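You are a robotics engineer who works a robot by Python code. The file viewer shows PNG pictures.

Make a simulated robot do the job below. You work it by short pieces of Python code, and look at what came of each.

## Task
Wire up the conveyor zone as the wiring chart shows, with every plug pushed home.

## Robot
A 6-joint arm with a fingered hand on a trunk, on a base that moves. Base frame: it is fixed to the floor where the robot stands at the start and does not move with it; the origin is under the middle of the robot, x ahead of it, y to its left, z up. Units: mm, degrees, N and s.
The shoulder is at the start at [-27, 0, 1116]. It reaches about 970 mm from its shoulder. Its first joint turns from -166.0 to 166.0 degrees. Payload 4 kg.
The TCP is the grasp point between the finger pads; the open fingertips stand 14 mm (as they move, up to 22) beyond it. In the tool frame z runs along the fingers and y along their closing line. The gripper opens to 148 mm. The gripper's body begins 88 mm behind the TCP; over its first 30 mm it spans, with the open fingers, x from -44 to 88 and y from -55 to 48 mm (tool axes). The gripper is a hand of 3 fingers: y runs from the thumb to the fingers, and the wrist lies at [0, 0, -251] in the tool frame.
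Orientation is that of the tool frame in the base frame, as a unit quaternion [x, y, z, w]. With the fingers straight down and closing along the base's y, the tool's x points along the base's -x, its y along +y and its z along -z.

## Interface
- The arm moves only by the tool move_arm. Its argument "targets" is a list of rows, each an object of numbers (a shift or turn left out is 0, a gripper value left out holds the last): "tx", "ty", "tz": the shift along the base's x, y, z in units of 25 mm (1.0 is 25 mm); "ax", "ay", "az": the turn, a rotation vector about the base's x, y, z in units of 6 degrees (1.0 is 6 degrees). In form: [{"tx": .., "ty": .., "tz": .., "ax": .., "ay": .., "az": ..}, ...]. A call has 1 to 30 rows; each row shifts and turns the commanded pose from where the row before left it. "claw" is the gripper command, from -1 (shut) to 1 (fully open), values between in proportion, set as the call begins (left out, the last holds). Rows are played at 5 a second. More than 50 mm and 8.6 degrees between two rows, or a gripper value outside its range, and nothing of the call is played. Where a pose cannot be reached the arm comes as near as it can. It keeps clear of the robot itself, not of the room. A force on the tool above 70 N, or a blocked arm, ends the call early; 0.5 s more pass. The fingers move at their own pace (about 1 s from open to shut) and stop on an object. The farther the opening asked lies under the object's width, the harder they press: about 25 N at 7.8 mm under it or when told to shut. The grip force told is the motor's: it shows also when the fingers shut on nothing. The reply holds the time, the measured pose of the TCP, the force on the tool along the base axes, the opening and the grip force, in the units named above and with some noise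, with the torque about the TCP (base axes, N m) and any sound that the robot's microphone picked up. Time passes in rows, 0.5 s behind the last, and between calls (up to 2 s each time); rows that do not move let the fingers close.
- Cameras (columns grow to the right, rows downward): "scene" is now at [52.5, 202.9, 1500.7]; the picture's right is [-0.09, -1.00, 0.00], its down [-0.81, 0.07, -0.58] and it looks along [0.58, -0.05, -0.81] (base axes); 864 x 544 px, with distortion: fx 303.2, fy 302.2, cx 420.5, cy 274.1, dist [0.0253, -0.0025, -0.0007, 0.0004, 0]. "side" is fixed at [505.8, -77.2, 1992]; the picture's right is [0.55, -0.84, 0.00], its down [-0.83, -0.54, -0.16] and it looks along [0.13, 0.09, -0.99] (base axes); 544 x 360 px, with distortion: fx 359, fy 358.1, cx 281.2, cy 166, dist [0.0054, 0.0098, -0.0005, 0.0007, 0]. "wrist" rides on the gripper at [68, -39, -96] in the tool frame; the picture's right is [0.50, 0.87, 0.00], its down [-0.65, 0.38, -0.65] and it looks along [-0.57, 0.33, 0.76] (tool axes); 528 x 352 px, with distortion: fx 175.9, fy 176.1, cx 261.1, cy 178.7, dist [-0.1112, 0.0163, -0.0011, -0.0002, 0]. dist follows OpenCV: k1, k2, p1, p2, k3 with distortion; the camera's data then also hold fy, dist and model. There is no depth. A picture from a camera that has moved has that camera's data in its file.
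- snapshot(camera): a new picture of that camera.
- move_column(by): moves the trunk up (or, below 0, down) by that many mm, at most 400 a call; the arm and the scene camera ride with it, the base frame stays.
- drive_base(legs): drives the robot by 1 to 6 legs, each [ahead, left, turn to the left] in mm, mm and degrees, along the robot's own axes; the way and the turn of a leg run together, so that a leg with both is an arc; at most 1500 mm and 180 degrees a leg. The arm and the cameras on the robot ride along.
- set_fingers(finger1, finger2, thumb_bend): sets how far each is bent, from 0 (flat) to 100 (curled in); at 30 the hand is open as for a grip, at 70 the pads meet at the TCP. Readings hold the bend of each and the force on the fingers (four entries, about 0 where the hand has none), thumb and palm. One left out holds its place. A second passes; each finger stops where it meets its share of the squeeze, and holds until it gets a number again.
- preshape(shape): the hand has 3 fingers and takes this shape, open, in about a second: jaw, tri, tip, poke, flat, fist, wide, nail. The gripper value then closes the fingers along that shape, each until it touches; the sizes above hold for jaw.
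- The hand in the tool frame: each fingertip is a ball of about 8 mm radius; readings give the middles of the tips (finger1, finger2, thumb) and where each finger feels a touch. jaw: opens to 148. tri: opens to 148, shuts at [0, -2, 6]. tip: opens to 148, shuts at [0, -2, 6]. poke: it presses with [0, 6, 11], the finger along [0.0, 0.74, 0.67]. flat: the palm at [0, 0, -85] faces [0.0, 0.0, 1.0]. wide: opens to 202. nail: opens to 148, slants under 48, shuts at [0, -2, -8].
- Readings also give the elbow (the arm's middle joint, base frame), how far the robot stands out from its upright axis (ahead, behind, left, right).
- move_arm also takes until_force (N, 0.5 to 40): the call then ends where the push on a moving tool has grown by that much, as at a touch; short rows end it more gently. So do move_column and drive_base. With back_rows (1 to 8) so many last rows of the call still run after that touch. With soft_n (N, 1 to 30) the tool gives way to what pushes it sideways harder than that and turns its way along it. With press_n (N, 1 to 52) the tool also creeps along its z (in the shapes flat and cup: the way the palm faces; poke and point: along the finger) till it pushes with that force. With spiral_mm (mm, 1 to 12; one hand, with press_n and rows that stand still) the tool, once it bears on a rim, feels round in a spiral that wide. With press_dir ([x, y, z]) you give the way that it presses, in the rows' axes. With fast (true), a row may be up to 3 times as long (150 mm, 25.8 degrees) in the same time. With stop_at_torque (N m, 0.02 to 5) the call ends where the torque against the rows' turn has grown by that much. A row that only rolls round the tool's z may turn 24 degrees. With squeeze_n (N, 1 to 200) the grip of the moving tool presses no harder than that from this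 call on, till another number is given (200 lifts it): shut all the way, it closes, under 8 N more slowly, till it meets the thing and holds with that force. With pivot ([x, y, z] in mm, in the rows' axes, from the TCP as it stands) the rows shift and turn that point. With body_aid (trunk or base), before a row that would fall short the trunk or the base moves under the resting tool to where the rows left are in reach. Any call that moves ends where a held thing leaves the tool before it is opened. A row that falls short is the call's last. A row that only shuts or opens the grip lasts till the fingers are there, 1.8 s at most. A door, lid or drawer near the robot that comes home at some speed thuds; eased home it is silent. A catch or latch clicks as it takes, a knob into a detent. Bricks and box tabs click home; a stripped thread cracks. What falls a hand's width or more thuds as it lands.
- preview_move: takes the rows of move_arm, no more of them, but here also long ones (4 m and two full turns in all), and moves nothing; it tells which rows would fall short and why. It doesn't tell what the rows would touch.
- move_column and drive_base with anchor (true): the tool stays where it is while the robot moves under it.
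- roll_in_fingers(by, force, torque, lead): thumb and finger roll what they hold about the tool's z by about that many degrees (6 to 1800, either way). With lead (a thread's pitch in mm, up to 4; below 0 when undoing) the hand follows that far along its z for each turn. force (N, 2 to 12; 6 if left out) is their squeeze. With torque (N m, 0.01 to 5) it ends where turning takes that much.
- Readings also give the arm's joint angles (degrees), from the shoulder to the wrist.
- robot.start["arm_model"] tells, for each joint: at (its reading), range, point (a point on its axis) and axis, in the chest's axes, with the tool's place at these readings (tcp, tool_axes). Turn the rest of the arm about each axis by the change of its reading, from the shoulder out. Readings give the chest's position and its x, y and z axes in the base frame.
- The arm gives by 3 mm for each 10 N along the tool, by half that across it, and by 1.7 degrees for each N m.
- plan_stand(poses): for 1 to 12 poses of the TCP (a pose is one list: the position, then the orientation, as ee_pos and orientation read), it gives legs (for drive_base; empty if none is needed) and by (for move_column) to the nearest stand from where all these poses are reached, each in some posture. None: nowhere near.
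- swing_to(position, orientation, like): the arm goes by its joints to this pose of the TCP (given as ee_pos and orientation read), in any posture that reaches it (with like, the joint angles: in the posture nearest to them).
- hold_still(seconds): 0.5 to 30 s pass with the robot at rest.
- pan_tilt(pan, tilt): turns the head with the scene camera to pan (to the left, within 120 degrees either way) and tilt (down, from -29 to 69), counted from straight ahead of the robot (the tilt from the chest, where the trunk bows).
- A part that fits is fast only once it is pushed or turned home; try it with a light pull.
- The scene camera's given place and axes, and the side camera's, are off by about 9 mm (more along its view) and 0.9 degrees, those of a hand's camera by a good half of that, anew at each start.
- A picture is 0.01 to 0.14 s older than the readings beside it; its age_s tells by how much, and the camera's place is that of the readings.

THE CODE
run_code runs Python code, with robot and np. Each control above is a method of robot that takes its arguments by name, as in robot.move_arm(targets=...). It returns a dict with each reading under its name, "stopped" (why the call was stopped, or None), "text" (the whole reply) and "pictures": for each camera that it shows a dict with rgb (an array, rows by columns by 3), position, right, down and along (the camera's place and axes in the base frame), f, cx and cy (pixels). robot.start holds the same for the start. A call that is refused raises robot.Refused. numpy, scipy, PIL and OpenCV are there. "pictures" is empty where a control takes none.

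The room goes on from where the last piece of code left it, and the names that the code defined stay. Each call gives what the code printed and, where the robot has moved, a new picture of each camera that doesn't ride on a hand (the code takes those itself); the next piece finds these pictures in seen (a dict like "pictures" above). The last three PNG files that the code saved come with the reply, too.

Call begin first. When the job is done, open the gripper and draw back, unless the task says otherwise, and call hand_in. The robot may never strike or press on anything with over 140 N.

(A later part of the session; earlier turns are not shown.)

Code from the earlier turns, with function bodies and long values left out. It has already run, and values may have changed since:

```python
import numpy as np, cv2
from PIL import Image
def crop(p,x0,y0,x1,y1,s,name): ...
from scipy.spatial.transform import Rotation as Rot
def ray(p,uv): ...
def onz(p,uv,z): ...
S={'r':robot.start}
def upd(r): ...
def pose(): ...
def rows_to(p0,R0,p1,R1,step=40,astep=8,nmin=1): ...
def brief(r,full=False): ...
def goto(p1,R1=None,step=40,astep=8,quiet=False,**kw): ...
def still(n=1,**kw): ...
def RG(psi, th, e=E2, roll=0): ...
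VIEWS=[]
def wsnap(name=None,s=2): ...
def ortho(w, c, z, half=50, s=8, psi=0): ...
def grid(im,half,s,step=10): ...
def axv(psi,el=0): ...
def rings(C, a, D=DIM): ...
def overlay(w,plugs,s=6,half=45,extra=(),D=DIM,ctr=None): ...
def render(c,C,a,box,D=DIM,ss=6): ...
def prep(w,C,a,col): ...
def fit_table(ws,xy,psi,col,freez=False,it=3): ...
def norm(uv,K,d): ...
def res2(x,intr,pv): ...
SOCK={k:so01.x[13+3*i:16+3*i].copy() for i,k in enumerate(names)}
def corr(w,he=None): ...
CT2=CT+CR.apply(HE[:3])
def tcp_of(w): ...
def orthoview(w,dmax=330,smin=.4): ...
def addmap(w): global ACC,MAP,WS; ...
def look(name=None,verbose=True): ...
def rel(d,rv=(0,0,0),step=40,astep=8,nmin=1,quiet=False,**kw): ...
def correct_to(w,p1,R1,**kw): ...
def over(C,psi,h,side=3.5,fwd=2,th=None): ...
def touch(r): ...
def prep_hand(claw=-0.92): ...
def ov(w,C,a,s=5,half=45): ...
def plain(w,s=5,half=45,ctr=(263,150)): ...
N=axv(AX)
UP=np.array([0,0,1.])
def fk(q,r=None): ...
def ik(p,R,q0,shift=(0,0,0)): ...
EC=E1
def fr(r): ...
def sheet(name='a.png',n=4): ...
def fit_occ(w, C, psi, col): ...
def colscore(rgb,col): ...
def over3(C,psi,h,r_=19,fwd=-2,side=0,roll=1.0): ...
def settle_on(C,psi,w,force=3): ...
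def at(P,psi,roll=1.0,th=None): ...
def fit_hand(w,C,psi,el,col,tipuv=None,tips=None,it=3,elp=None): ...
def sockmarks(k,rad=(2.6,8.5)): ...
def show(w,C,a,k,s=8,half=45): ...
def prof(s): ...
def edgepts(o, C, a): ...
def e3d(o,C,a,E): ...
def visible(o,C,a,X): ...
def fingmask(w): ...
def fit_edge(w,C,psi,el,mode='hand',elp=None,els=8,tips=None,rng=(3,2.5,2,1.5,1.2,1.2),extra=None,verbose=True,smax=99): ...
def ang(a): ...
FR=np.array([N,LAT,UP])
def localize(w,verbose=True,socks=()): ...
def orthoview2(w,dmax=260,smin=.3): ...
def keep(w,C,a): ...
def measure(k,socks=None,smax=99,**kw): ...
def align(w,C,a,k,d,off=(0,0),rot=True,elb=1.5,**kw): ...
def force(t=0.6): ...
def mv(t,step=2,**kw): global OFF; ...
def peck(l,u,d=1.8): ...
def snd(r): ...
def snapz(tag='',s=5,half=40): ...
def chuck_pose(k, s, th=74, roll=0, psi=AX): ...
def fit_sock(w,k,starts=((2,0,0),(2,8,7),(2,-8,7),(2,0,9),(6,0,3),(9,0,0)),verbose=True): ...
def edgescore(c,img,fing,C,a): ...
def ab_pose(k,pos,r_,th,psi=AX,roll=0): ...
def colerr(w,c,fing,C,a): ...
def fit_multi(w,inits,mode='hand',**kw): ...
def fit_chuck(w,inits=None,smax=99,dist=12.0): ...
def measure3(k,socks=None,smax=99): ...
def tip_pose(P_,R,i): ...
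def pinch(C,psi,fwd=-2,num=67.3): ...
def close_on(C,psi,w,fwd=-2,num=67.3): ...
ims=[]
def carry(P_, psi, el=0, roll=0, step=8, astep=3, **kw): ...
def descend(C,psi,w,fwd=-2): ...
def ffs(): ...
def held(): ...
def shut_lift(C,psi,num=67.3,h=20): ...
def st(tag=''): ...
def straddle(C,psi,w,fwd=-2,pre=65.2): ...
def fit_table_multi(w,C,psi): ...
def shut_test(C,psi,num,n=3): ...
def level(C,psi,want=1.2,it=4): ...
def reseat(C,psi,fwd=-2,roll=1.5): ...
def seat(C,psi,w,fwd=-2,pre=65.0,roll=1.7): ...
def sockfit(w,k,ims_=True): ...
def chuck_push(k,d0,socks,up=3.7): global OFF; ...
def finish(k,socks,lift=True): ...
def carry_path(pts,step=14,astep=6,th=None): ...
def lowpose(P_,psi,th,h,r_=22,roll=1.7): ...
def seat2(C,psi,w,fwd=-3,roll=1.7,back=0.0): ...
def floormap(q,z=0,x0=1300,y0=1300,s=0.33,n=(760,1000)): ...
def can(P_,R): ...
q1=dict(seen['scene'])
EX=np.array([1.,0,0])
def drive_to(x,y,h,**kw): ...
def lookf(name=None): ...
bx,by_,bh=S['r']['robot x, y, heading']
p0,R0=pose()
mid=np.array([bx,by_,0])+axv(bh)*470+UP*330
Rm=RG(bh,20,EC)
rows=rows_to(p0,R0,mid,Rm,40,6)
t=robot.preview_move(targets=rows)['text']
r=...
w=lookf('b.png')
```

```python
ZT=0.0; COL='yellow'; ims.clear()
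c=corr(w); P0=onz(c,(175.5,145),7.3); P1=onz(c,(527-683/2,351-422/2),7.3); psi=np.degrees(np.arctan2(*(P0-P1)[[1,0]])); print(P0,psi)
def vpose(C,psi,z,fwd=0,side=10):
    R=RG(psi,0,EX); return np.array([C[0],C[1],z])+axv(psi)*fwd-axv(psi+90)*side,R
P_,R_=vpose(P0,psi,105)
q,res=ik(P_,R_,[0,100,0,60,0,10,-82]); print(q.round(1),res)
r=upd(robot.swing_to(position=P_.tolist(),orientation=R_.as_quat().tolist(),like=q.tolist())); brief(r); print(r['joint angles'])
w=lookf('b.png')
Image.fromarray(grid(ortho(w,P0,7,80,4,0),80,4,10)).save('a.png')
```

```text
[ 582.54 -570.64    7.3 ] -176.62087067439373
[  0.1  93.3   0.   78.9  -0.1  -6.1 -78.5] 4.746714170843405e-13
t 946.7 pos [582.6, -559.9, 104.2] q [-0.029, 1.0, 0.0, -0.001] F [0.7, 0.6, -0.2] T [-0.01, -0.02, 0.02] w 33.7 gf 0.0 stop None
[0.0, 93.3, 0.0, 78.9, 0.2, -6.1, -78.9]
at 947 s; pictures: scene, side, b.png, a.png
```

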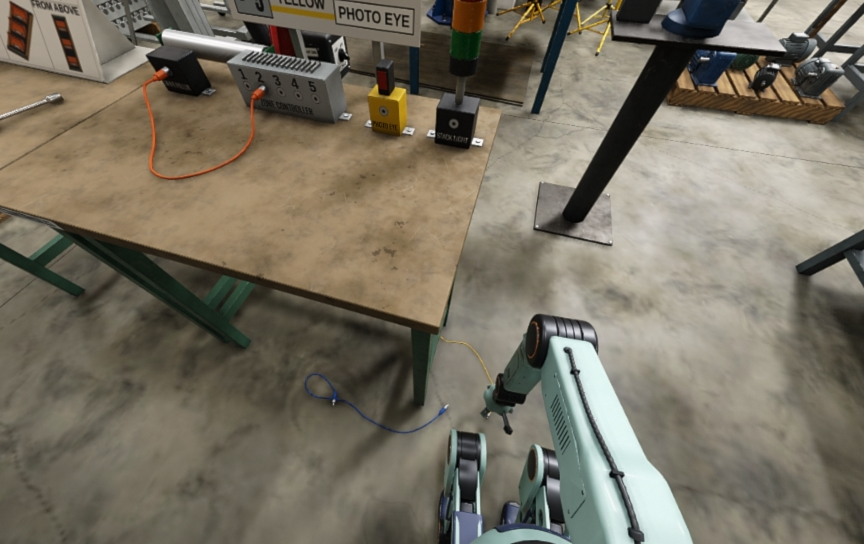

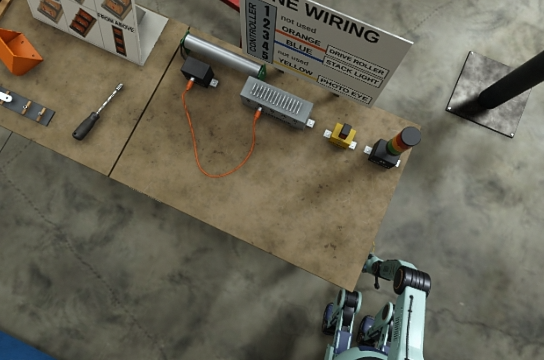

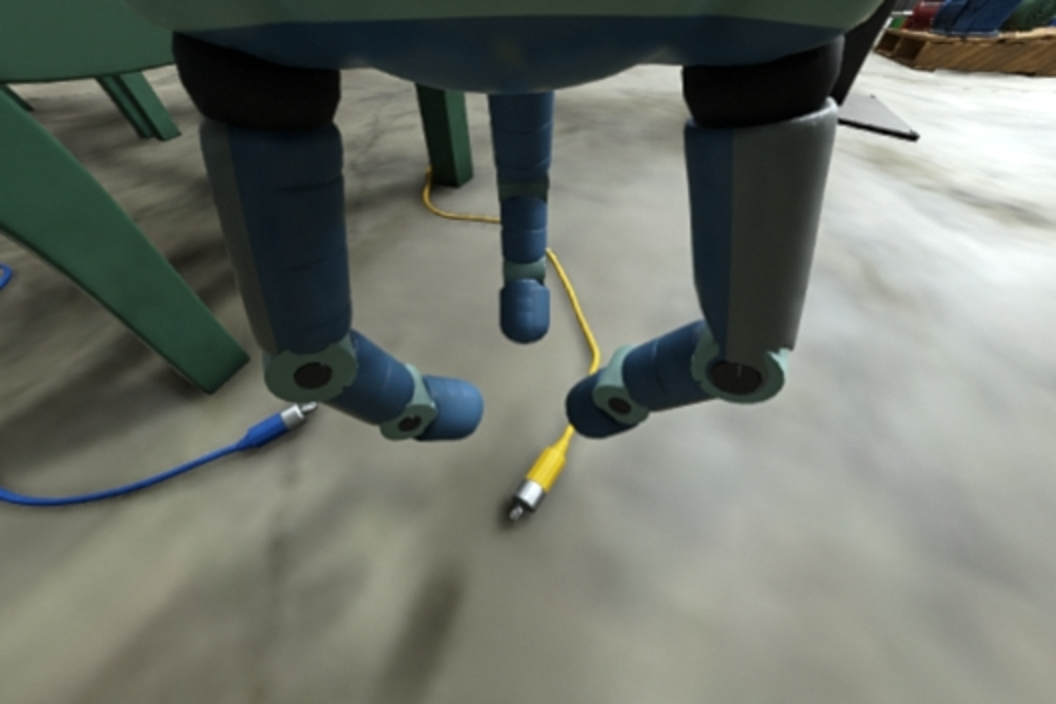

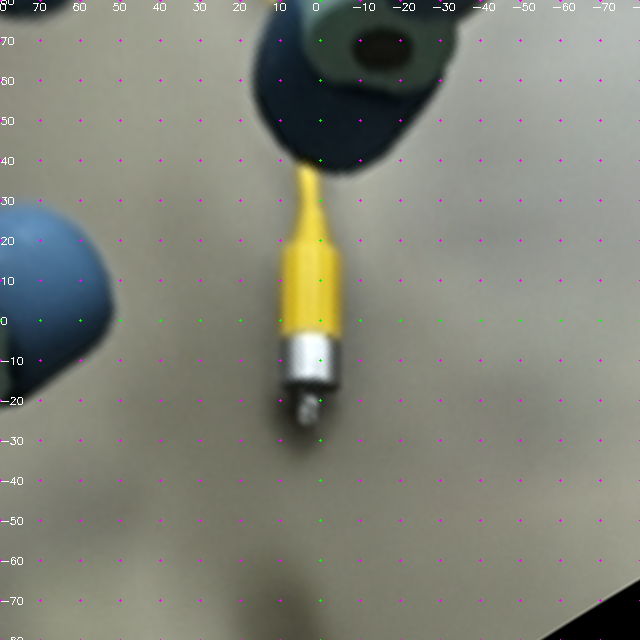

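```python
def toolray(w,uv):
    c=corr(w); o,v=ray(c,uv); p,R=tcp_of(w); return R.inv().apply(o-p),R.inv().apply(v)
def onplane(w,uvf,e,off):
    uv=(527.5-uvf[0]/2-.25,351.5-uvf[1]/2-.25); o,v=toolray(w,uv); n=np.cross([0,0,1.],e); n=n*np.sign(n@o)
    X=o+v*(off-o@n)/(v@n); return round(float(X@e),1),round(float(X[2]),1)
print('bend61',w['tips'][0])
print('DIP',onplane(w,(408,422),EC,8.5),'PIP',onplane(w,(311,374),EC,10),'PIP outer',onplane(w,(264,372),EC,9),'PIP bottom',onplane(w,(300,402),EC,9),'prox top outer',onplane(w,(200,122),EC,5),'prox top inner',onplane(w,(341,128),EC,5),'tip',onplane(w,(484,405),EC,0))
# closed finger1 (claw pinch of the blue plug, bend 70)
wv=[v for v in VIEWS if abs(v['ee'][0]-760)<12 and abs(v['ee'][1]+240)<12][-1]; print(wv['tips'][0],wv['id'])
print('DIP',onplane(wv,(452,404),EC,8.5),'PIP',onplane(wv,(355,364),EC,10),'PIP outer',onplane(wv,(307,362),EC,9),'prox top outer',onplane(wv,(210,132),EC,5),'tip',onplane(wv,(521,390),EC,0))
def onface(w,uvf,k):
    uv=(527.5-uvf[0]/2-.25,351.5-uvf[1]/2-.25); o,v=ray(corr(w),uv); X=o+v*((SOCK[k]-o)@N)/(v@N); return (FR@(X-SOCK[k])).round(1)[1:]
print('stack face',[onface(wv,u,'stack') for u in ((293,455),(440,443),(519,570),(340,648),(377,520))])
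we=[v for v in VIEWS if abs(v['ee'][0]-726)<4 and abs(v['ee'][1]+224)<4][-1]
print('eye face',[onface(we,u,'eye') for u in ((343,575),(478,542),(487,648),(392,704),(414,628))])
wc=[v for v in VIEWS if abs(v['ee'][0]-722)<6 and abs(v['ee'][1]-49)<6][0]
print('ctrl',[onface(wc,u,'s5') for u in ((249,420),(452,422),(367,480))])
Image.fromarray(np.vstack([v['rgb'][::-1,::-1] for v in (wv,we,wc)])).resize((1056,2112)).save('a.png')
```

```text
bend61 [21.4 12.   5.9]
DIP (41.0, -12.8) PIP (52.5, -44.8) PIP outer (59.3, -48.9) PIP bottom (58.1, -37.5) prox top outer (47.3, -87.8) prox top inner (31.1, -83.1) tip (16.7, 10.9)
[9.2 5.4 3.5] 249
DIP (28.2, -11.6) PIP (44.4, -42.7) PIP outer (52.0, -47.1) prox top outer (46.8, -86.4) tip (1.6, 12.8)
stack face [array([-33.9,  24.4]), array([-33.9, -44.1]), array([ 38.3, -46.2]), array([37.4, 24.6]), array([0.9, 1. ])]
eye face [array([-38.7,  36.1]), array([-32.1, -47.1]), array([ 33.3, -48.2]), array([31.5, 15.7]), array([-0.1,  0.5])]
ctrl [array([-27.2,  38.9]), array([-23.6, -49. ]), array([0.6, 0.3])]
at 947 s; pictures: none, as the robot has not moved
```

```python
ims.clear()
C,a=fit_table_multi(w,[590,-568],179); psi=ang(a)[0]; ims.append(ov(w,C,a,4,50))
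bx,by_,bh=S['r']['robot x, y, heading']
r=upd(robot.drive_base(legs=[[-28,0,0]])); print(r['robot x, y, heading'])
def gpose(C,psi,lam,h,fwd=-4,gap=2.0,roll=0.):
    # V fingers (1,2) on the right of the plug, thumb on the left; h: clearance of the lowest tip
    R=RG(psi,lam,EX,roll); V=np.array([0,4.6,6.])
    zc=ZT+8.5+h+7.5*np.sin(np.radians(lam))
    return np.array([C[0],C[1],zc])+axv(psi)*fwd-axv(psi+90)*(15+gap)-R.apply(V),R
P_,R_=gpose(C,psi,0,22,-3,4)
q,res=ik(P_,R_,[0,108,0,50,0,10,-80]); print(q.round(1),res)
r=upd(robot.swing_to(position=P_.tolist(),orientation=R_.as_quat().tolist(),like=q.tolist())); brief(r); print(r['joint angles'])
r=upd(robot.set_fingers(finger1=69.3,finger2=69.3,thumb_bend=55)); print(r['bend'],r['fingertips'],ffs())
w=lookf('b.png')
C,a=fit_table_multi(w,C,psi); psi=ang(a)[0]; ims.append(ov(w,C,a,4,50))
sheet('a.png',2)
```

```text
scores [1.95, 1.95, 1.95, 1.95, 1.94, 1.76]
C [ 587.92 -568.42    7.25] psi 179.1 el 0.0 tips axial [-14.3   4.3] dist [93.5, 93.1] up [91.  91.6] n 187 rms 0.27 sd [0.1 0.1 0.1 0.3 0.2]
[231.9, -650.5, 14.9]
[ -0.4 107.3   0.   50.8  -0.7   7.9 -73.2] 4.951673666745627e-12
t 949.5 pos [591.5, -552.7, 35.9] q [0.009, 1.0, 0.002, -0.003] F [0.1, 0.0, -0.5] T [-0.01, 0.02, 0.01] w 33.7 gf 0.2 stop None
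[-0.4, 107.2, 0.0, 50.8, 0.5, 8.2, -74.3]
[68.0, 68.0, 55.0] [[9.5, 4.8, 6.1], [-8.8, 5.5, 6.1], [-0.2, -35.8, 6.1]] [0.  0.  0.1]
   scores [1.74, 1.74, 1.74, 1.28, 1.22, 1.2]
C [ 587.77 -568.75    7.24] psi 178.7 el 0.0 tips axial [-11.6  -3.1] dist [30.6, 31.0] up [22.9 22.8] n 185 rms 0.35 sd [0.1 0.1 0.1 0.2 0.2]
at 951 s; pictures: scene, side, b.png, a.png
```

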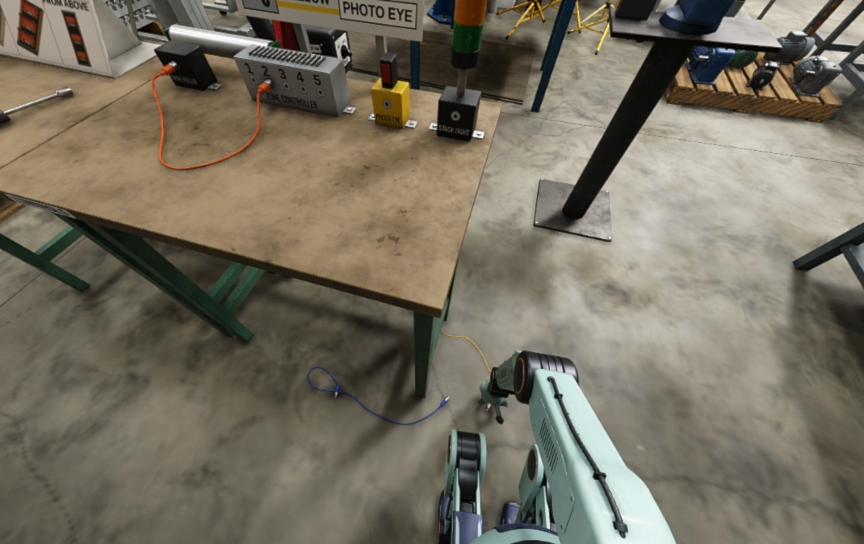

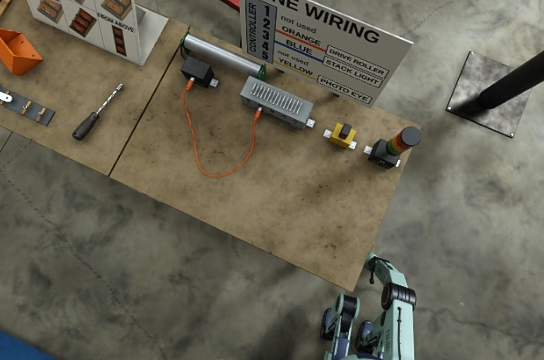

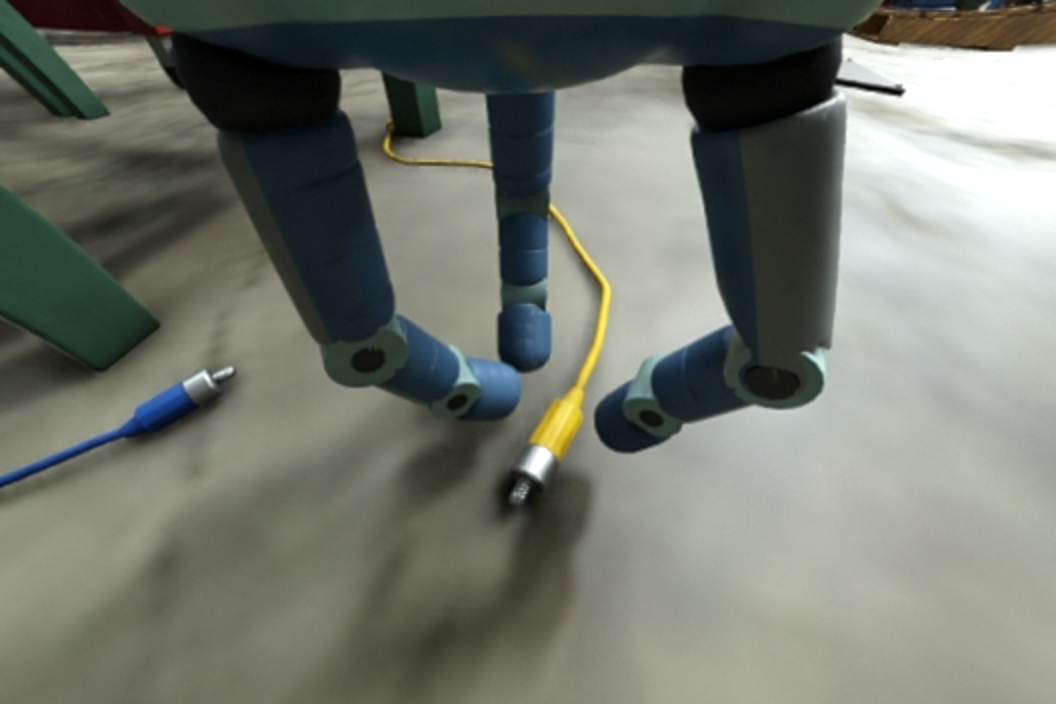

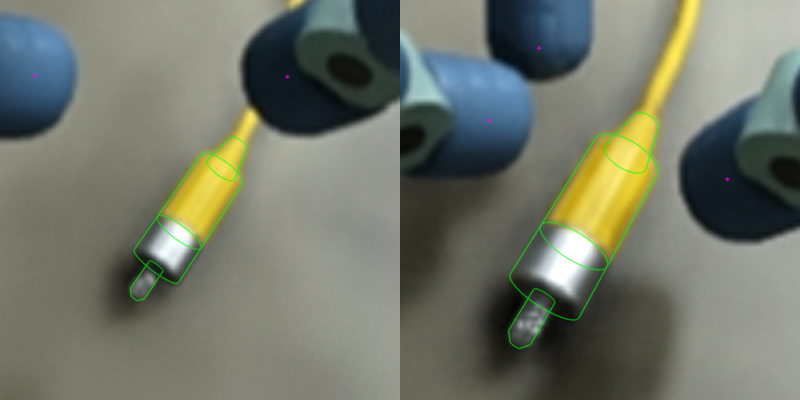

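```python
def st3(tag=''):
    r=S['r']; T=np.array(r['fingertips']); p,R=pose(); Wd=(p+R.apply(T))
    print(tag,r['time_s'],'F',r['contact_force'],'ff',ffs(),'bend',r['bend'],'tips',r['fingertips'],'z',(Wd[:,2]-ZT).round(1),r['stopped'] and r['stopped'][:45])
def fit3(w,inits,dist=12.0,**kw):
    p,R=tcp_of(w); T=p+R.apply(w['tips'])
    ex=lambda C,a:[(np.linalg.norm(np.cross(t-C,a))-dist)/1.2 for t in T]
    C,a=fit_multi(w,inits,'free',els=12,extra=ex,**kw)
    Ct=R.inv().apply(C-p); at_=R.inv().apply(a); Tt=np.array(w['tips']); up=np.cross(at_,[0,1,0.]); up=-up/np.linalg.norm(up)
    print('   in tool',Ct.round(1),'lam %.1f yaw %.1f'%(np.degrees(np.arcsin(at_[2])),np.degrees(np.arctan2(-at_[1],at_[0]))),'axial',((Tt-Ct)@at_).round(1),'above',((Tt-Ct)@up).round(1))
    return C,a
ims.clear()
r=upd(robot.set_fingers(thumb_bend=58))
correct_to(w,*gpose(C,psi,0,4,-1,1.5),step=6,quiet=True); w=lookf()
C,a=fit_edge(w,C,psi,0,'table'); psi=ang(a)[0]; ims.append(ov(w,C,a,4,50))
correct_to(w,*gpose(C,psi,0,2.5,-1,1.0),step=3,quiet=True)
r=rel([0,0,-7.2],step=.8,until_force=2.5,quiet=True,squeeze_n=14); st3('down'); print(touch(r),r['joint angles'])
w=lookf(); st3('look')
C,a=fit_edge(w,C,psi,0,'table'); psi=ang(a)[0]; ims.append(ov(w,C,a,4,50))
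sheet('a.png',2)
```

```text
C [ 588.7  -568.08    7.25] psi 178.7 el -0.0 tips axial [-9.5 -0.8] dist [18.3, 21.3] up [6.8 6.6] n 185 rms 0.32 sd [0.1 0.1 0.1 0.2 0.2]
down 955.5 F [-1.1, 0.9, 0.1] ff [0.3 0.1 0.1] bend [69.0, 69.0, 57.0] tips [[8.0, 3.8, 5.4], [-8.4, 3.9, 6.4], [0.0, -31.7, 6.3]] z [9.7 8.7 8.9] stopped in row 4: the force on the tool chang
[] [-0.2, 112.4, 0.0, 42.6, -0.9, 10.9, -73.0]
look 956.0 F [-0.7, 0.2, -0.3] ff [0.2 0.1 0. ] bend [69.0, 69.0, 57.0] tips [[7.9, 5.2, 6.0], [-8.5, 5.5, 5.9], [0.0, -31.7, 6.3]] z [9.  9.1 8.8] None
C [ 588.54 -569.19    7.24] psi 179.5 el 0.0 tips axial [-10.1  -1.2] dist [17.3, 19.9] up [1.7 1.4] n 185 rms 0.36 sd [0.1 0.1 0.1 0.2 0.2]
at 956 s; pictures: scene, side, a.png
```

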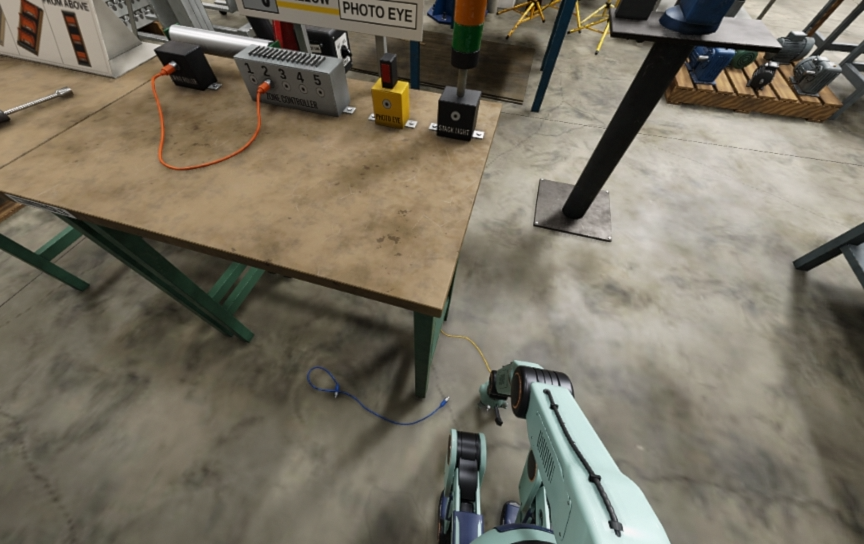

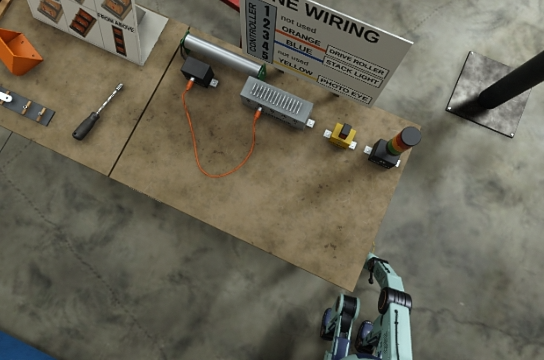

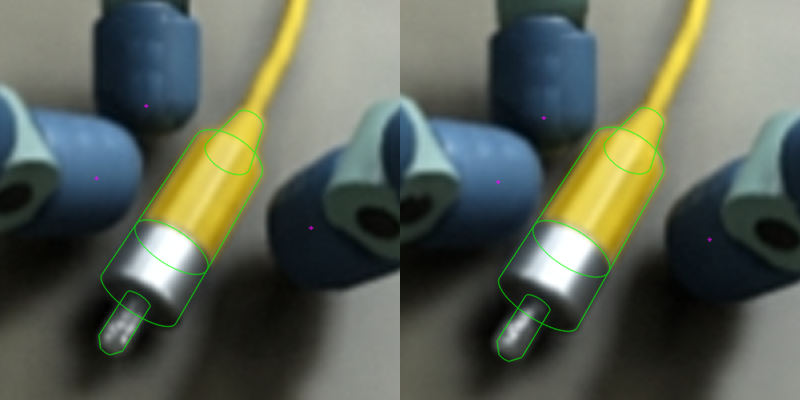

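```python
ims.clear()
r=rel([0,1.0*-1,-0.5],quiet=True); st3('pre')
r=upd(robot.set_fingers(thumb_bend=69)); st3('shut'); print(touch(r))
r=upd(robot.hold_still(seconds=.5)); st3('wait')
r=rel([0,0,8],step=2.5,quiet=True); st3('lift'); print(touch(r))
def watch(C,psi,n=4,dt=3):
    a=axv(psi)
    for i in range(n):
        w=lookf(); st3('hold')
        C,a=fit3(w,[(C+axv(psi+90)*v,ang(a)[0],ang(a)[1]) for v in ((0,-2.5) if i==0 else (0,))]); p,R=tcp_of(w); ims.append(overlay(w,[(C,a)],4,50,[p+R.apply(w['tips'])],ctr=np.array([265.,152.])))
        if i<n-1: upd(robot.hold_still(seconds=dt))
    keep(w,C,a); return w,C,a
w,C,a=watch(C+[0,0,7],psi)
sheet('a.png',2)
```

```text
pre 956.3 F [-0.5, 0.1, 0.4] ff [0.1 0.  0. ] bend [69.0, 69.0, 57.0] tips [[7.9, 5.2, 6.0], [-8.5, 5.5, 5.9], [0.0, -31.7, 6.3]] z [8.8 8.9 8.6] None
shut 957.4 F [-2.2, -4.5, 16.7] ff [ 0.1  0.  15.6] bend [69.0, 69.0, 65.0] tips [[7.9, 5.2, 6.0], [-8.5, 5.5, 5.9], [-0.1, -28.0, 11.1]] z [13.1 13.1  8.3] None
['touch: [-, -, [-0.9, -31.1, 18.6]]']
wait 957.9 F [-2.1, -5.2, 15.5] ff [ 0.   0.  15.2] bend [69.0, 69.0, 65.0] tips [[7.9, 5.2, 6.0], [-8.5, 5.5, 5.9], [-0.1, -28.0, 11.1]] z [13.1 13.2  8.5] None
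lift 959.0 F [-0.2, 0.2, -0.7] ff [0.  0.  0.1] bend [69.0, 69.0, 68.0] tips [[7.9, 5.2, 6.0], [-8.5, 5.5, 5.9], [-0.8, -21.0, 11.2]] z [15.2 15.3 10. ] None
[]
hold 959.6 F [1.0, 0.5, 0.2] ff [0.2 0.  0.2] bend [69.0, 69.0, 69.0] tips [[7.9, 5.2, 6.0], [-8.5, 5.5, 5.9], [-0.8, -21.0, 11.2]] z [15.2 15.3 10. ] None
   scores [0.98, 0.62]
C [ 587.53 -566.42   13.25] psi 179.9 el 4.3 tips axial [-10.5  -2.7] dist [13.4, 13.7] up [ 3.  -2.3] n 122 rms 0.38 sd [0.6 0.3 1.  0.4 1.3]
   in tool [ 2.  -7.5  8.9] lam -4.4 yaw 1.1 axial [  5.8 -10.5  -2.7] above [ 2.4  3.8 -2.1]
hold 963.1 F [0.6, 0.4, 0.0] ff [0.1 0.1 0.2] bend [69.0, 69.0, 69.0] tips [[7.9, 5.2, 6.0], [-8.5, 5.5, 5.9], [-0.8, -21.0, 11.2]] z [15.2 15.3 10. ] None
   scores [1.53]
C [ 585.83 -566.16   12.45] psi 178.8 el 1.9 tips axial [-12.2  -4.6] dist [13.5, 13.8] up [ 3.8 -1.5] n 143 rms 0.41 sd [0.3 0.2 0.6 0.3 0.7]
   in tool [ 3.8 -7.3  9.7] lam -2.0 yaw 0.0 axial [  4.2 -12.2  -4.6] above [ 3.6  4.2 -1.3]
hold 966.6 F [0.7, -0.7, 0.8] ff [0.1 0.  0.1] bend [69.0, 69.0, 69.0] tips [[7.9, 5.2, 6.0], [-8.5, 5.5, 5.9], [-0.8, -21.0, 11.2]] z [15.2 15.3 10. ] None
   scores [1.58]
C [ 586.02 -565.93   11.54] psi 178.8 el 2.1 tips axial [-11.9  -4.4] dist [13.6, 14.0] up [ 4.7 -0.6] n 148 rms 0.43 sd [0.3 0.2 0.6 0.3 0.7]
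   in tool [ 3.6 -7.1 10.6] lam -2.1 yaw -0.0 axial [  4.5 -11.9  -4.4] above [ 4.4  5.2 -0.4]
hold 970.1 F [0.5, 0.4, -0.4] ff [0.1 0.  0.2] bend [69.0, 69.0, 69.0] tips [[7.9, 5.2, 6.0], [-8.5, 5.5, 5.9], [-0.8, -21.0, 11.2]] z [15.2 15.3 10. ] None
   scores [1.58]
C [ 585.97 -565.97   11.7 ] psi 178.8 el 1.9 tips axial [-12.   -4.5] dist [13.5, 13.9] up [ 4.6 -0.8] n 148 rms 0.42 sd [0.3 0.2 0.6 0.3 0.7]
   in tool [ 3.7 -7.1 10.4] lam -2.0 yaw 0.0 axial [  4.4 -12.   -4.5] above [ 4.3  5.  -0.6]
at 970 s; pictures: scene, side, a.png
```

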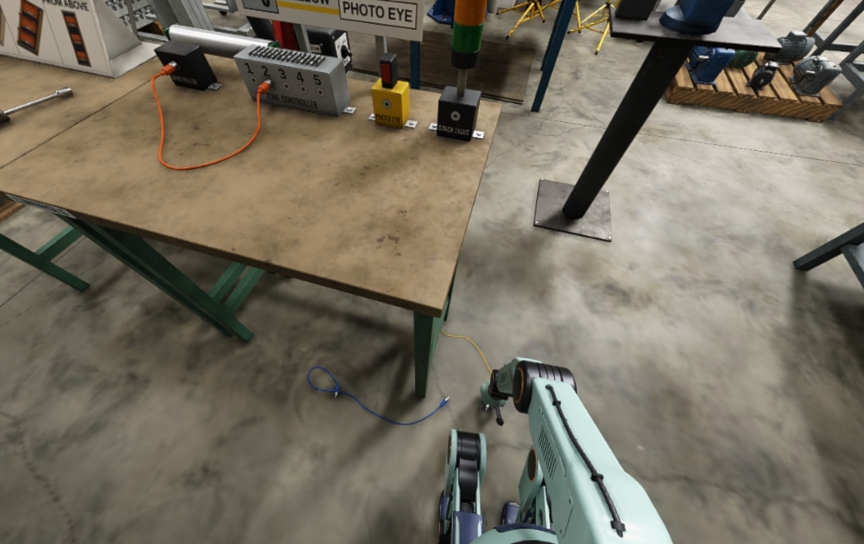

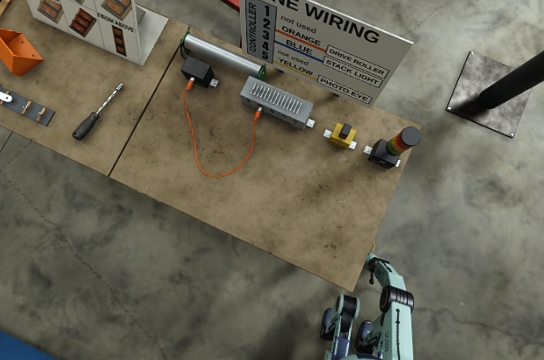

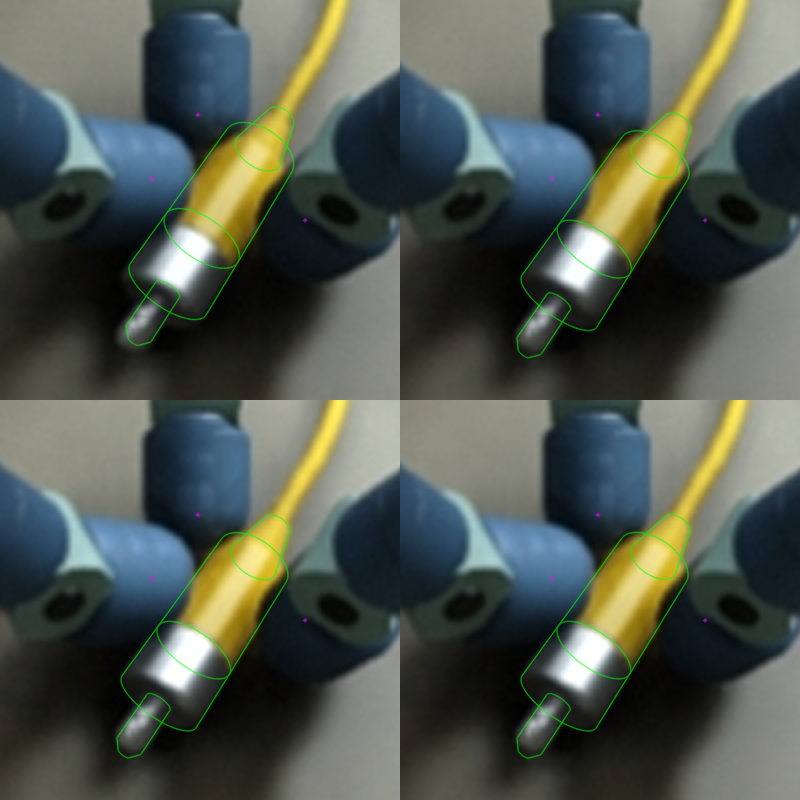

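```python
ims.clear()
r=upd(robot.set_fingers(thumb_bend=57)); st3('open')
w=lookf(); C,a=fit_table_multi(w,[588.5,-568],179); psi=ang(a)[0]; ims.append(ov(w,C,a,4,50))
correct_to(w,*gpose(C,psi,0,1.2,-1,0.8),step=3,quiet=True); w=lookf(); st3('pre')
C,a=fit_edge(w,C,psi,0,'table'); psi=ang(a)[0]; ims.append(ov(w,C,a,4,50))
if ffs().max()<.4:
    r=upd(robot.set_fingers(thumb_bend=69)); st3('shut'); print(touch(r))
    r=upd(robot.hold_still(seconds=.5)); st3('wait')
    r=rel([0,0,8],step=2.5,quiet=True); st3('lift'); print(touch(r))
    w,C,a=watch(C+[0,0,7],psi)
sheet('a.png',3)
```

```text
open 971.4 F [0.1, -0.4, -0.3] ff [0.  0.1 0. ] bend [69.0, 69.0, 56.0] tips [[7.9, 5.2, 6.0], [-8.5, 5.5, 5.9], [-0.3, -33.8, 6.4]] z [15.2 15.3 14.7] None
   scores [1.83, 1.83, 1.83, 1.83, 1.82, 1.17]
C [ 588.15 -566.96    7.26] psi 179.2 el -0.0 tips axial [-10.   -1.6] dist [16.2, 27.1] up [9.  8.5] n 185 rms 0.39 sd [0.1 0.1 0.1 0.2 0.2]
pre 973.4 F [-0.8, 0.0, -0.4] ff [0. 0. 0.] bend [69.0, 69.0, 56.0] tips [[7.9, 5.2, 6.0], [-8.5, 5.5, 5.9], [-0.3, -33.8, 6.4]] z [8.8 8.9 8.3] None
C [ 587.83 -566.93    7.25] psi 179.0 el 0.0 tips axial [-9.3 -1. ] dist [17.7, 21.9] up [2.9 2.2] n 185 rms 0.35 sd [0.1 0.1 0.1 0.2 0.2]
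shut 974.5 F [-1.8, -7.4, 12.7] ff [ 0.   0.  12.6] bend [69.0, 69.0, 66.0] tips [[7.9, 5.2, 6.0], [-8.5, 5.5, 5.9], [-0.7, -26.0, 11.0]] z [12.1 12.1  7.4] None
['touch: [-, -, [-0.7, -29.1, 19.9]]']
wait 975.0 F [-2.1, -5.9, 12.0] ff [ 0.   0.  11.9] bend [69.0, 69.0, 66.0] tips [[7.9, 5.2, 6.0], [-8.5, 5.5, 5.9], [-0.7, -26.0, 11.0]] z [12.  12.   7.3] None
lift 976.2 F [0.4, 0.8, -0.3] ff [2.5 1.9 4.2] bend [69.0, 69.0, 69.0] tips [[8.9, 4.0, 5.7], [-8.8, 4.3, 6.1], [0.5, -19.8, 11.7]] z [18.3 17.9 12.3] None
['touch: [[9.4, -0.3, 10.1], [-8.0, -1.3, 10.2], [0.2, -13.7, 13.4]]']
hold 976.7 F [-0.2, 1.0, -1.3] ff [2.4 1.9 4.2] bend [69.0, 69.0, 69.0] tips [[8.9, 4.0, 5.7], [-8.8, 4.3, 6.1], [0.5, -19.8, 11.7]] z [18.4 18.  12.4] None
   scores [1.68, 1.23]
C [ 585.17 -562.84   15.91] psi -178.9 el 1.8 tips axial [-12.5  -2.5] dist [11.8, 12.6] up [ 2.4 -3.2] n 133 rms 0.41 sd [0.3 0.2 0.7 0.3 0.8]
   in tool [ 3.3 -7.7  8.5] lam -1.8 yaw 2.2 axial [  5.2 -12.5  -2.5] above [ 2.6  2.7 -3.1]
hold 980.2 F [-0.3, -0.2, 0.1] ff [2.4 1.9 4.2] bend [69.0, 69.0, 69.0] tips [[8.9, 4.0, 5.7], [-8.8, 4.3, 6.1], [0.5, -19.8, 11.7]] z [18.4 18.  12.4] None
   scores [1.79]
C [ 585.28 -562.52   14.41] psi -178.9 el 3.8 tips axial [-12.2  -2.4] dist [12.1, 12.6] up [ 3.9 -1.7] n 139 rms 0.40 sd [0.4 0.2 0.6 0.3 0.7]
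   in tool [ 3.2 -7.4 10. ] lam -3.8 yaw 2.2 axial [  5.5 -12.2  -2.4] above [ 3.9  4.7 -1.5]
hold 983.7 F [0.5, -1.0, -0.9] ff [2.5 1.8 4.2] bend [69.0, 69.0, 69.0] tips [[8.9, 4.0, 5.7], [-8.8, 4.3, 6.1], [0.5, -19.8, 11.7]] z [18.4 18.  12.4] None
   scores [1.67]
C [ 585.41 -562.47   14.29] psi -179.0 el 3.5 tips axial [-12.1  -2.2] dist [12.1, 12.7] up [ 4.  -1.6] n 139 rms 0.40 sd [0.4 0.2 0.7 0.3 0.7]
   in tool [ 3.1 -7.3 10.1] lam -3.4 yaw 2.2 axial [  5.6 -12.1  -2.2] above [ 4.   4.7 -1.5]
hold 987.2 F [0.3, 0.8, -0.4] ff [2.3 1.8 4.1] bend [69.0, 69.0, 69.0] tips [[8.9, 4.0, 5.7], [-8.8, 4.3, 6.1], [0.5, -19.8, 11.7]] z [18.4 18.  12.4] None
   scores [1.75]
C [ 585.31 -562.53   14.45] psi -178.9 el 3.7 tips axial [-12.1  -2.3] dist [12.1, 12.6] up [ 3.8 -1.8] n 137 rms 0.41 sd [0.4 0.2 0.6 0.3 0.7]
   in tool [ 3.2 -7.4  9.9] lam -3.7 yaw 2.2 axial [  5.5 -12.1  -2.3] above [ 3.9  4.6 -1.6]
at 987 s; pictures: scene, side, a.png
```

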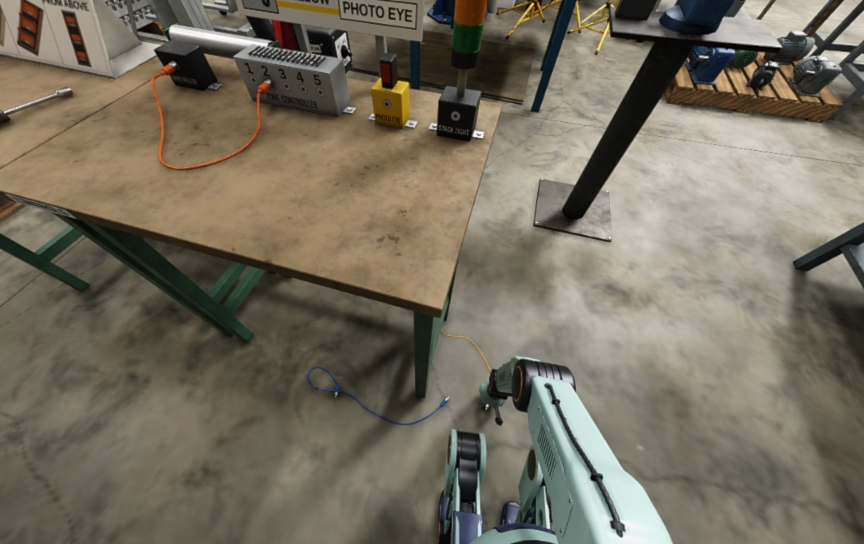

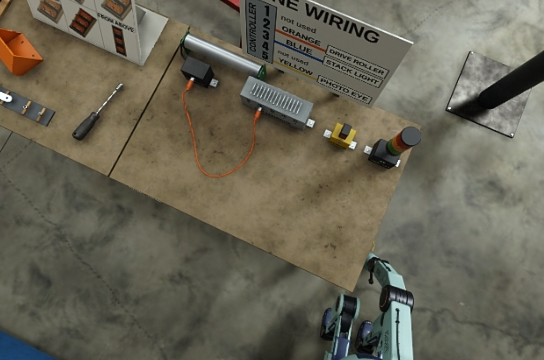

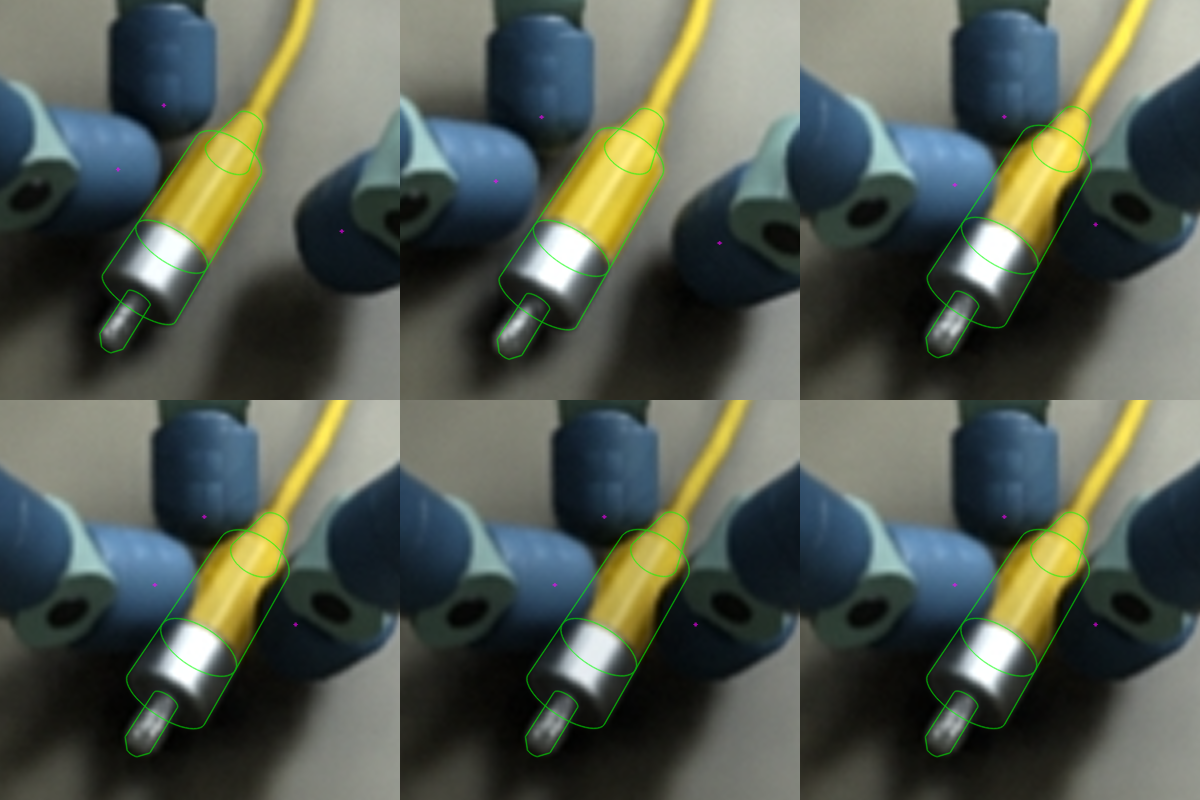

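```python
rel([0,0,-4],step=2,quiet=True)
r=upd(robot.set_fingers(thumb_bend=55)); rel([0,0,30],step=10,quiet=True)
def sf(**k):
    r=upd(robot.set_fingers(**k)); print(k,r['bend'],r['fingertips'],ffs())
for t in (58,60,62,64,66,69,72,76,82): sf(thumb_bend=t)
sf(thumb_bend=55); sf(finger1=67,finger2=67)
for t in (62,66,69,72): sf(thumb_bend=t)
sf(finger1=55,finger2=55,thumb_bend=55)
sf(finger2=69,thumb_bend=69)
for t in (60,63,66,69): sf(finger1=t)
sf(finger1=55,finger2=55,thumb_bend=55)
```

```text
{'thumb_bend': 58} [69.0, 69.0, 57.0] [[7.4, 5.1, 5.2], [-8.4, 4.9, 6.0], [0.6, -32.0, 6.2]] [0.1 0.  0. ]
{'thumb_bend': 60} [69.0, 69.0, 60.0] [[7.4, 5.1, 5.2], [-8.4, 4.9, 6.0], [0.2, -26.3, 5.7]] [0.1 0.  0. ]
{'thumb_bend': 62} [69.0, 69.0, 61.0] [[7.4, 5.1, 5.2], [-8.4, 4.9, 6.0], [-0.7, -23.1, 6.2]] [0.  0.  0.1]
{'thumb_bend': 64} [69.0, 69.0, 63.0] [[7.4, 5.1, 5.2], [-8.4, 4.9, 6.0], [0.0, -18.9, 5.5]] [0. 0. 0.]
{'thumb_bend': 66} [69.0, 69.0, 66.0] [[7.4, 5.1, 5.2], [-8.4, 4.9, 6.0], [-0.2, -14.8, 6.7]] [0. 0. 0.]
{'thumb_bend': 69} [69.0, 69.0, 69.0] [[7.4, 5.1, 5.2], [-8.4, 4.9, 6.0], [0.1, -9.3, 5.9]] [0. 0. 0.]
{'thumb_bend': 72} [69.0, 69.0, 69.0] [[7.4, 5.1, 5.2], [-7.4, 6.5, 6.0], [0.5, -5.8, 4.6]] [0.1 0.  0. ]
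{'thumb_bend': 76} [68.0, 68.0, 73.0] [[9.0, 7.2, 6.7], [-9.0, 7.1, 5.6], [-0.6, -3.1, 3.6]] [0.  0.1 0. ]
{'thumb_bend': 82} [69.0, 69.0, 87.0] [[8.6, 5.3, 5.7], [-8.7, 5.0, 6.0], [0.2, 10.1, -8.0]] [0.1 0.  0. ]
{'thumb_bend': 55} [68.0, 68.0, 66.0] [[8.6, 5.3, 5.7], [-8.7, 5.0, 6.0], [0.0, -3.0, -6.3]] [0.  0.1 0.1]
{'finger1': 67, 'finger2': 67} [67.0, 67.0, 55.0] [[11.8, 6.4, 6.3], [-11.6, 6.3, 5.9], [0.5, -34.3, 5.8]] [0.1 0.  0. ]
{'thumb_bend': 62} [67.0, 67.0, 62.0] [[11.8, 6.4, 6.3], [-11.6, 6.3, 5.9], [-0.3, -23.1, 5.7]] [0.1 0.  0. ]
{'thumb_bend': 66} [67.0, 67.0, 66.0] [[11.8, 6.4, 6.3], [-11.6, 6.3, 5.9], [0.0, -14.7, 5.4]] [0.  0.  0.1]
{'thumb_bend': 69} [67.0, 67.0, 69.0] [[11.8, 6.4, 6.3], [-11.6, 6.3, 5.9], [-0.4, -9.0, 5.5]] [0.  0.  0.1]
{'thumb_bend': 72} [67.0, 67.0, 72.0] [[11.8, 6.4, 6.3], [-11.6, 6.3, 5.9], [-0.2, -5.0, 3.9]] [0.  0.1 0.1]
{'finger1': 55, 'finger2': 55, 'thumb_bend': 55} [58.0, 58.0, 58.0] [[26.7, 15.6, 5.7], [-27.2, 15.7, 6.0], [-0.3, -30.0, 5.8]] [0.  0.1 0.1]
{'finger2': 69, 'thumb_bend': 69} [55.0, 64.0, 69.0] [[31.4, 18.4, 6.3], [-16.0, 8.4, 5.8], [0.8, -10.2, 7.0]] [0. 0. 0.]
{'finger1': 60} [60.0, 69.0, 69.0] [[22.5, 13.3, 5.7], [-9.3, 5.3, 6.8], [0.8, -10.2, 7.0]] [0. 0. 0.]
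{'finger1': 63} [63.0, 69.0, 69.0] [[17.6, 10.9, 5.6], [-9.3, 5.3, 6.8], [0.8, -10.2, 7.0]] [0. 0. 0.]
{'finger1': 66} [66.0, 69.0, 69.0] [[12.2, 8.1, 6.3], [-9.3, 5.3, 6.8], [0.8, -10.2, 7.0]] [0.  0.1 0. ]
{'finger1': 69} [69.0, 69.0, 69.0] [[8.5, 4.8, 6.2], [-9.3, 5.3, 6.8], [0.8, -10.2, 7.0]] [0. 0. 0.]
{'finger1': 55, 'finger2': 55, 'thumb_bend': 55} [62.0, 61.0, 56.0] [[21.1, 11.7, 4.9], [-20.2, 11.6, 4.5], [0.6, -33.5, 6.5]] [0. 0. 0.]
at 1012 s; pictures: scene, side
```

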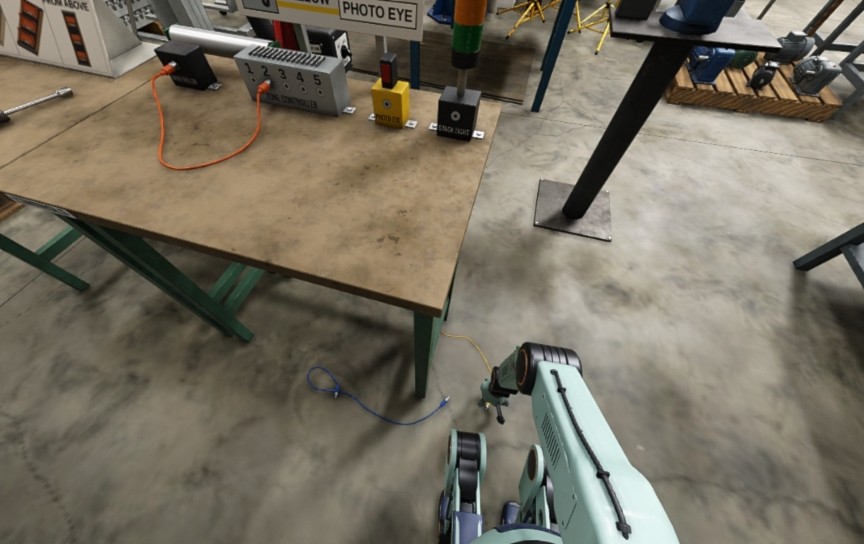

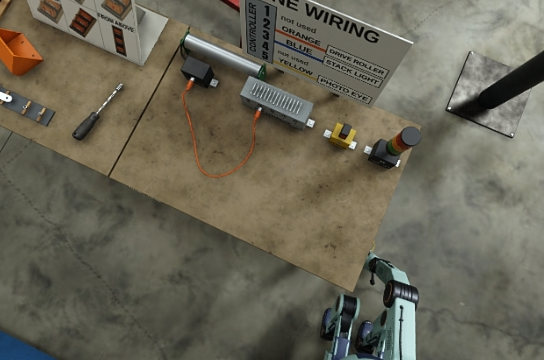

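```python
ims.clear()
rel([0,0,40],quiet=True)
r=upd(robot.drive_base(legs=[[92,0,0]],anchor=True)); print(r['robot x, y, heading'],r['stopped'])
r=still(2,squeeze_n=200)
sf(finger1=72,finger2=72,thumb_bend=57); r=upd(robot.hold_still(seconds=.5)); st3()
def gpose(C,psi,lam,h,fwd=-4,gap=2.0,roll=0.):
    R=RG(psi,lam,EX,roll); T=np.array(S['r']['fingertips']); V=(T[0]+T[1])/2; V[0]=0
    zc=ZT+8.5+h+max(T[0,0]-T[1,0],0)/2*np.sin(np.radians(lam))
    return np.array([C[0],C[1],zc])+axv(psi)*fwd-axv(psi+90)*(15+gap)-R.apply(V),R
P_,R_=gpose(C,psi,22,22,-4,4,roll=3)
p0,R0=pose(); t=robot.preview_move(targets=rows_to(p0,R0,P_,R_,20,5)+rows_to(P_,R_,P_-UP*26,R_,20,5))['text']; print(t[:400])
if t.startswith('every'):
    r=goto(P_,R_,step=15,astep=4); print(r['joint angles'])
    w=lookf('b.png')
    C,a=fit_table_multi(w,C,psi); psi=ang(a)[0]; ims.append(ov(w,C,a,4,50))
    sheet('a.png',2)
```

```text
[296.3, -635.0, 14.8] None
{'finger1': 72, 'finger2': 72, 'thumb_bend': 57} [70.0, 71.0, 56.0] [[6.9, 2.2, 5.4], [-7.7, 3.4, 4.8], [0.2, -34.6, 6.9]] [0.  0.1 0. ]
 1018.8 F [-0.4, -0.5, -0.7] ff [0. 0. 0.] bend [71.0, 71.0, 56.0] tips [[6.6, 2.7, 4.1], [-6.7, 2.5, 3.8], [0.2, -34.6, 6.9]] z [86.5 86.8 83.7] None
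would fall short: row 2, 3, 4, 5, 6 (row 2: the arm can't take that pose from this posture; short by 11.0 mm and 4.0 degrees; no clear posture reaches the last pose from here; it does with the tool turned by [-1.0, -30.0, 2.0] degrees about the base axes; with body_aid the robot looks for a place from which the rows are in reach)
fingertips at the last pose, as now bent (base frame): [[584.0, -542
at 1019 s; pictures: scene, side
```

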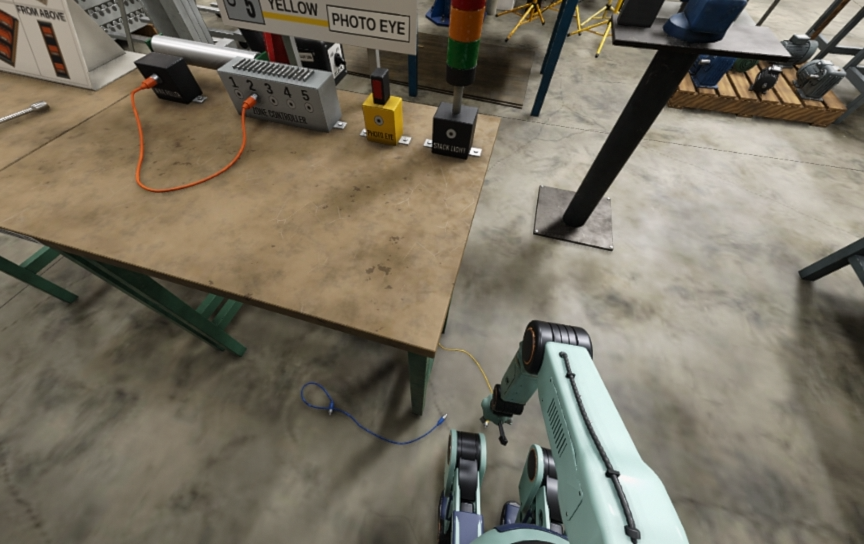

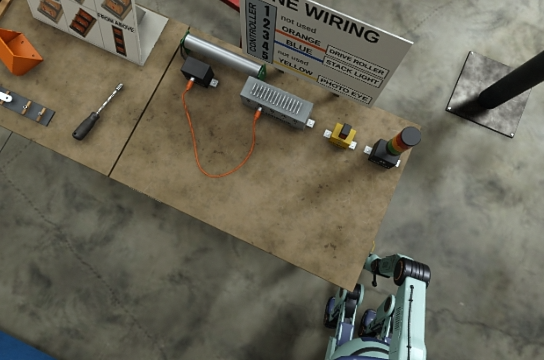

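```python
bx,by_,bh=S['r']['robot x, y, heading']
P_,R_=gpose(C,psi,22,22,-4,4,roll=3)
for d in (0,30,50,70):
    q,res=ik(P_-UP*26,R_,[0,113,0,45,0,30,-75],shift=axv(bh)*d); print(d,q.round(0),round(res,2))
r=upd(robot.drive_base(legs=[[55,0,0]])); print(r['robot x, y, heading'],r['stopped'],r['ee_pos'])
q,res=ik(P_,R_,[0,108,0,55,0,25,-75]); print(q.round(1),res)
try:
    r=upd(robot.swing_to(position=P_.tolist(),orientation=R_.as_quat().tolist(),like=q.tolist())); brief(r); print(r['joint angles'])
    print(robot.preview_move(targets=[dict(tz=-26/25)])['text'][:300])
    w=lookf('b.png')
    C,a=fit_table_multi(w,C,psi); psi=ang(a)[0]; ims.append(ov(w,C,a,4,50))
    sheet('a.png',2)
except robot.Refused as e: print(e)
```

```text
0 [  0. 126.   0.  12.   4.  49. -77.] 12.1
30 [  0. 124.   0.  20.   4.  44. -78.] 0.0
50 [  0. 119.   0.  33.   5.  36. -79.] 0.0
70 [  0. 117.   0.  41.   6.  31. -80.] 0.0
[342.5, -625.0, 14.5] None [641.3, -541.3, 90.5]
[  0.1 110.4   0.   49.2   6.6  28.5 -80.2] 6.309381788437178e-12
it found no way there; nothing moved
at 1020 s; pictures: scene, side
```

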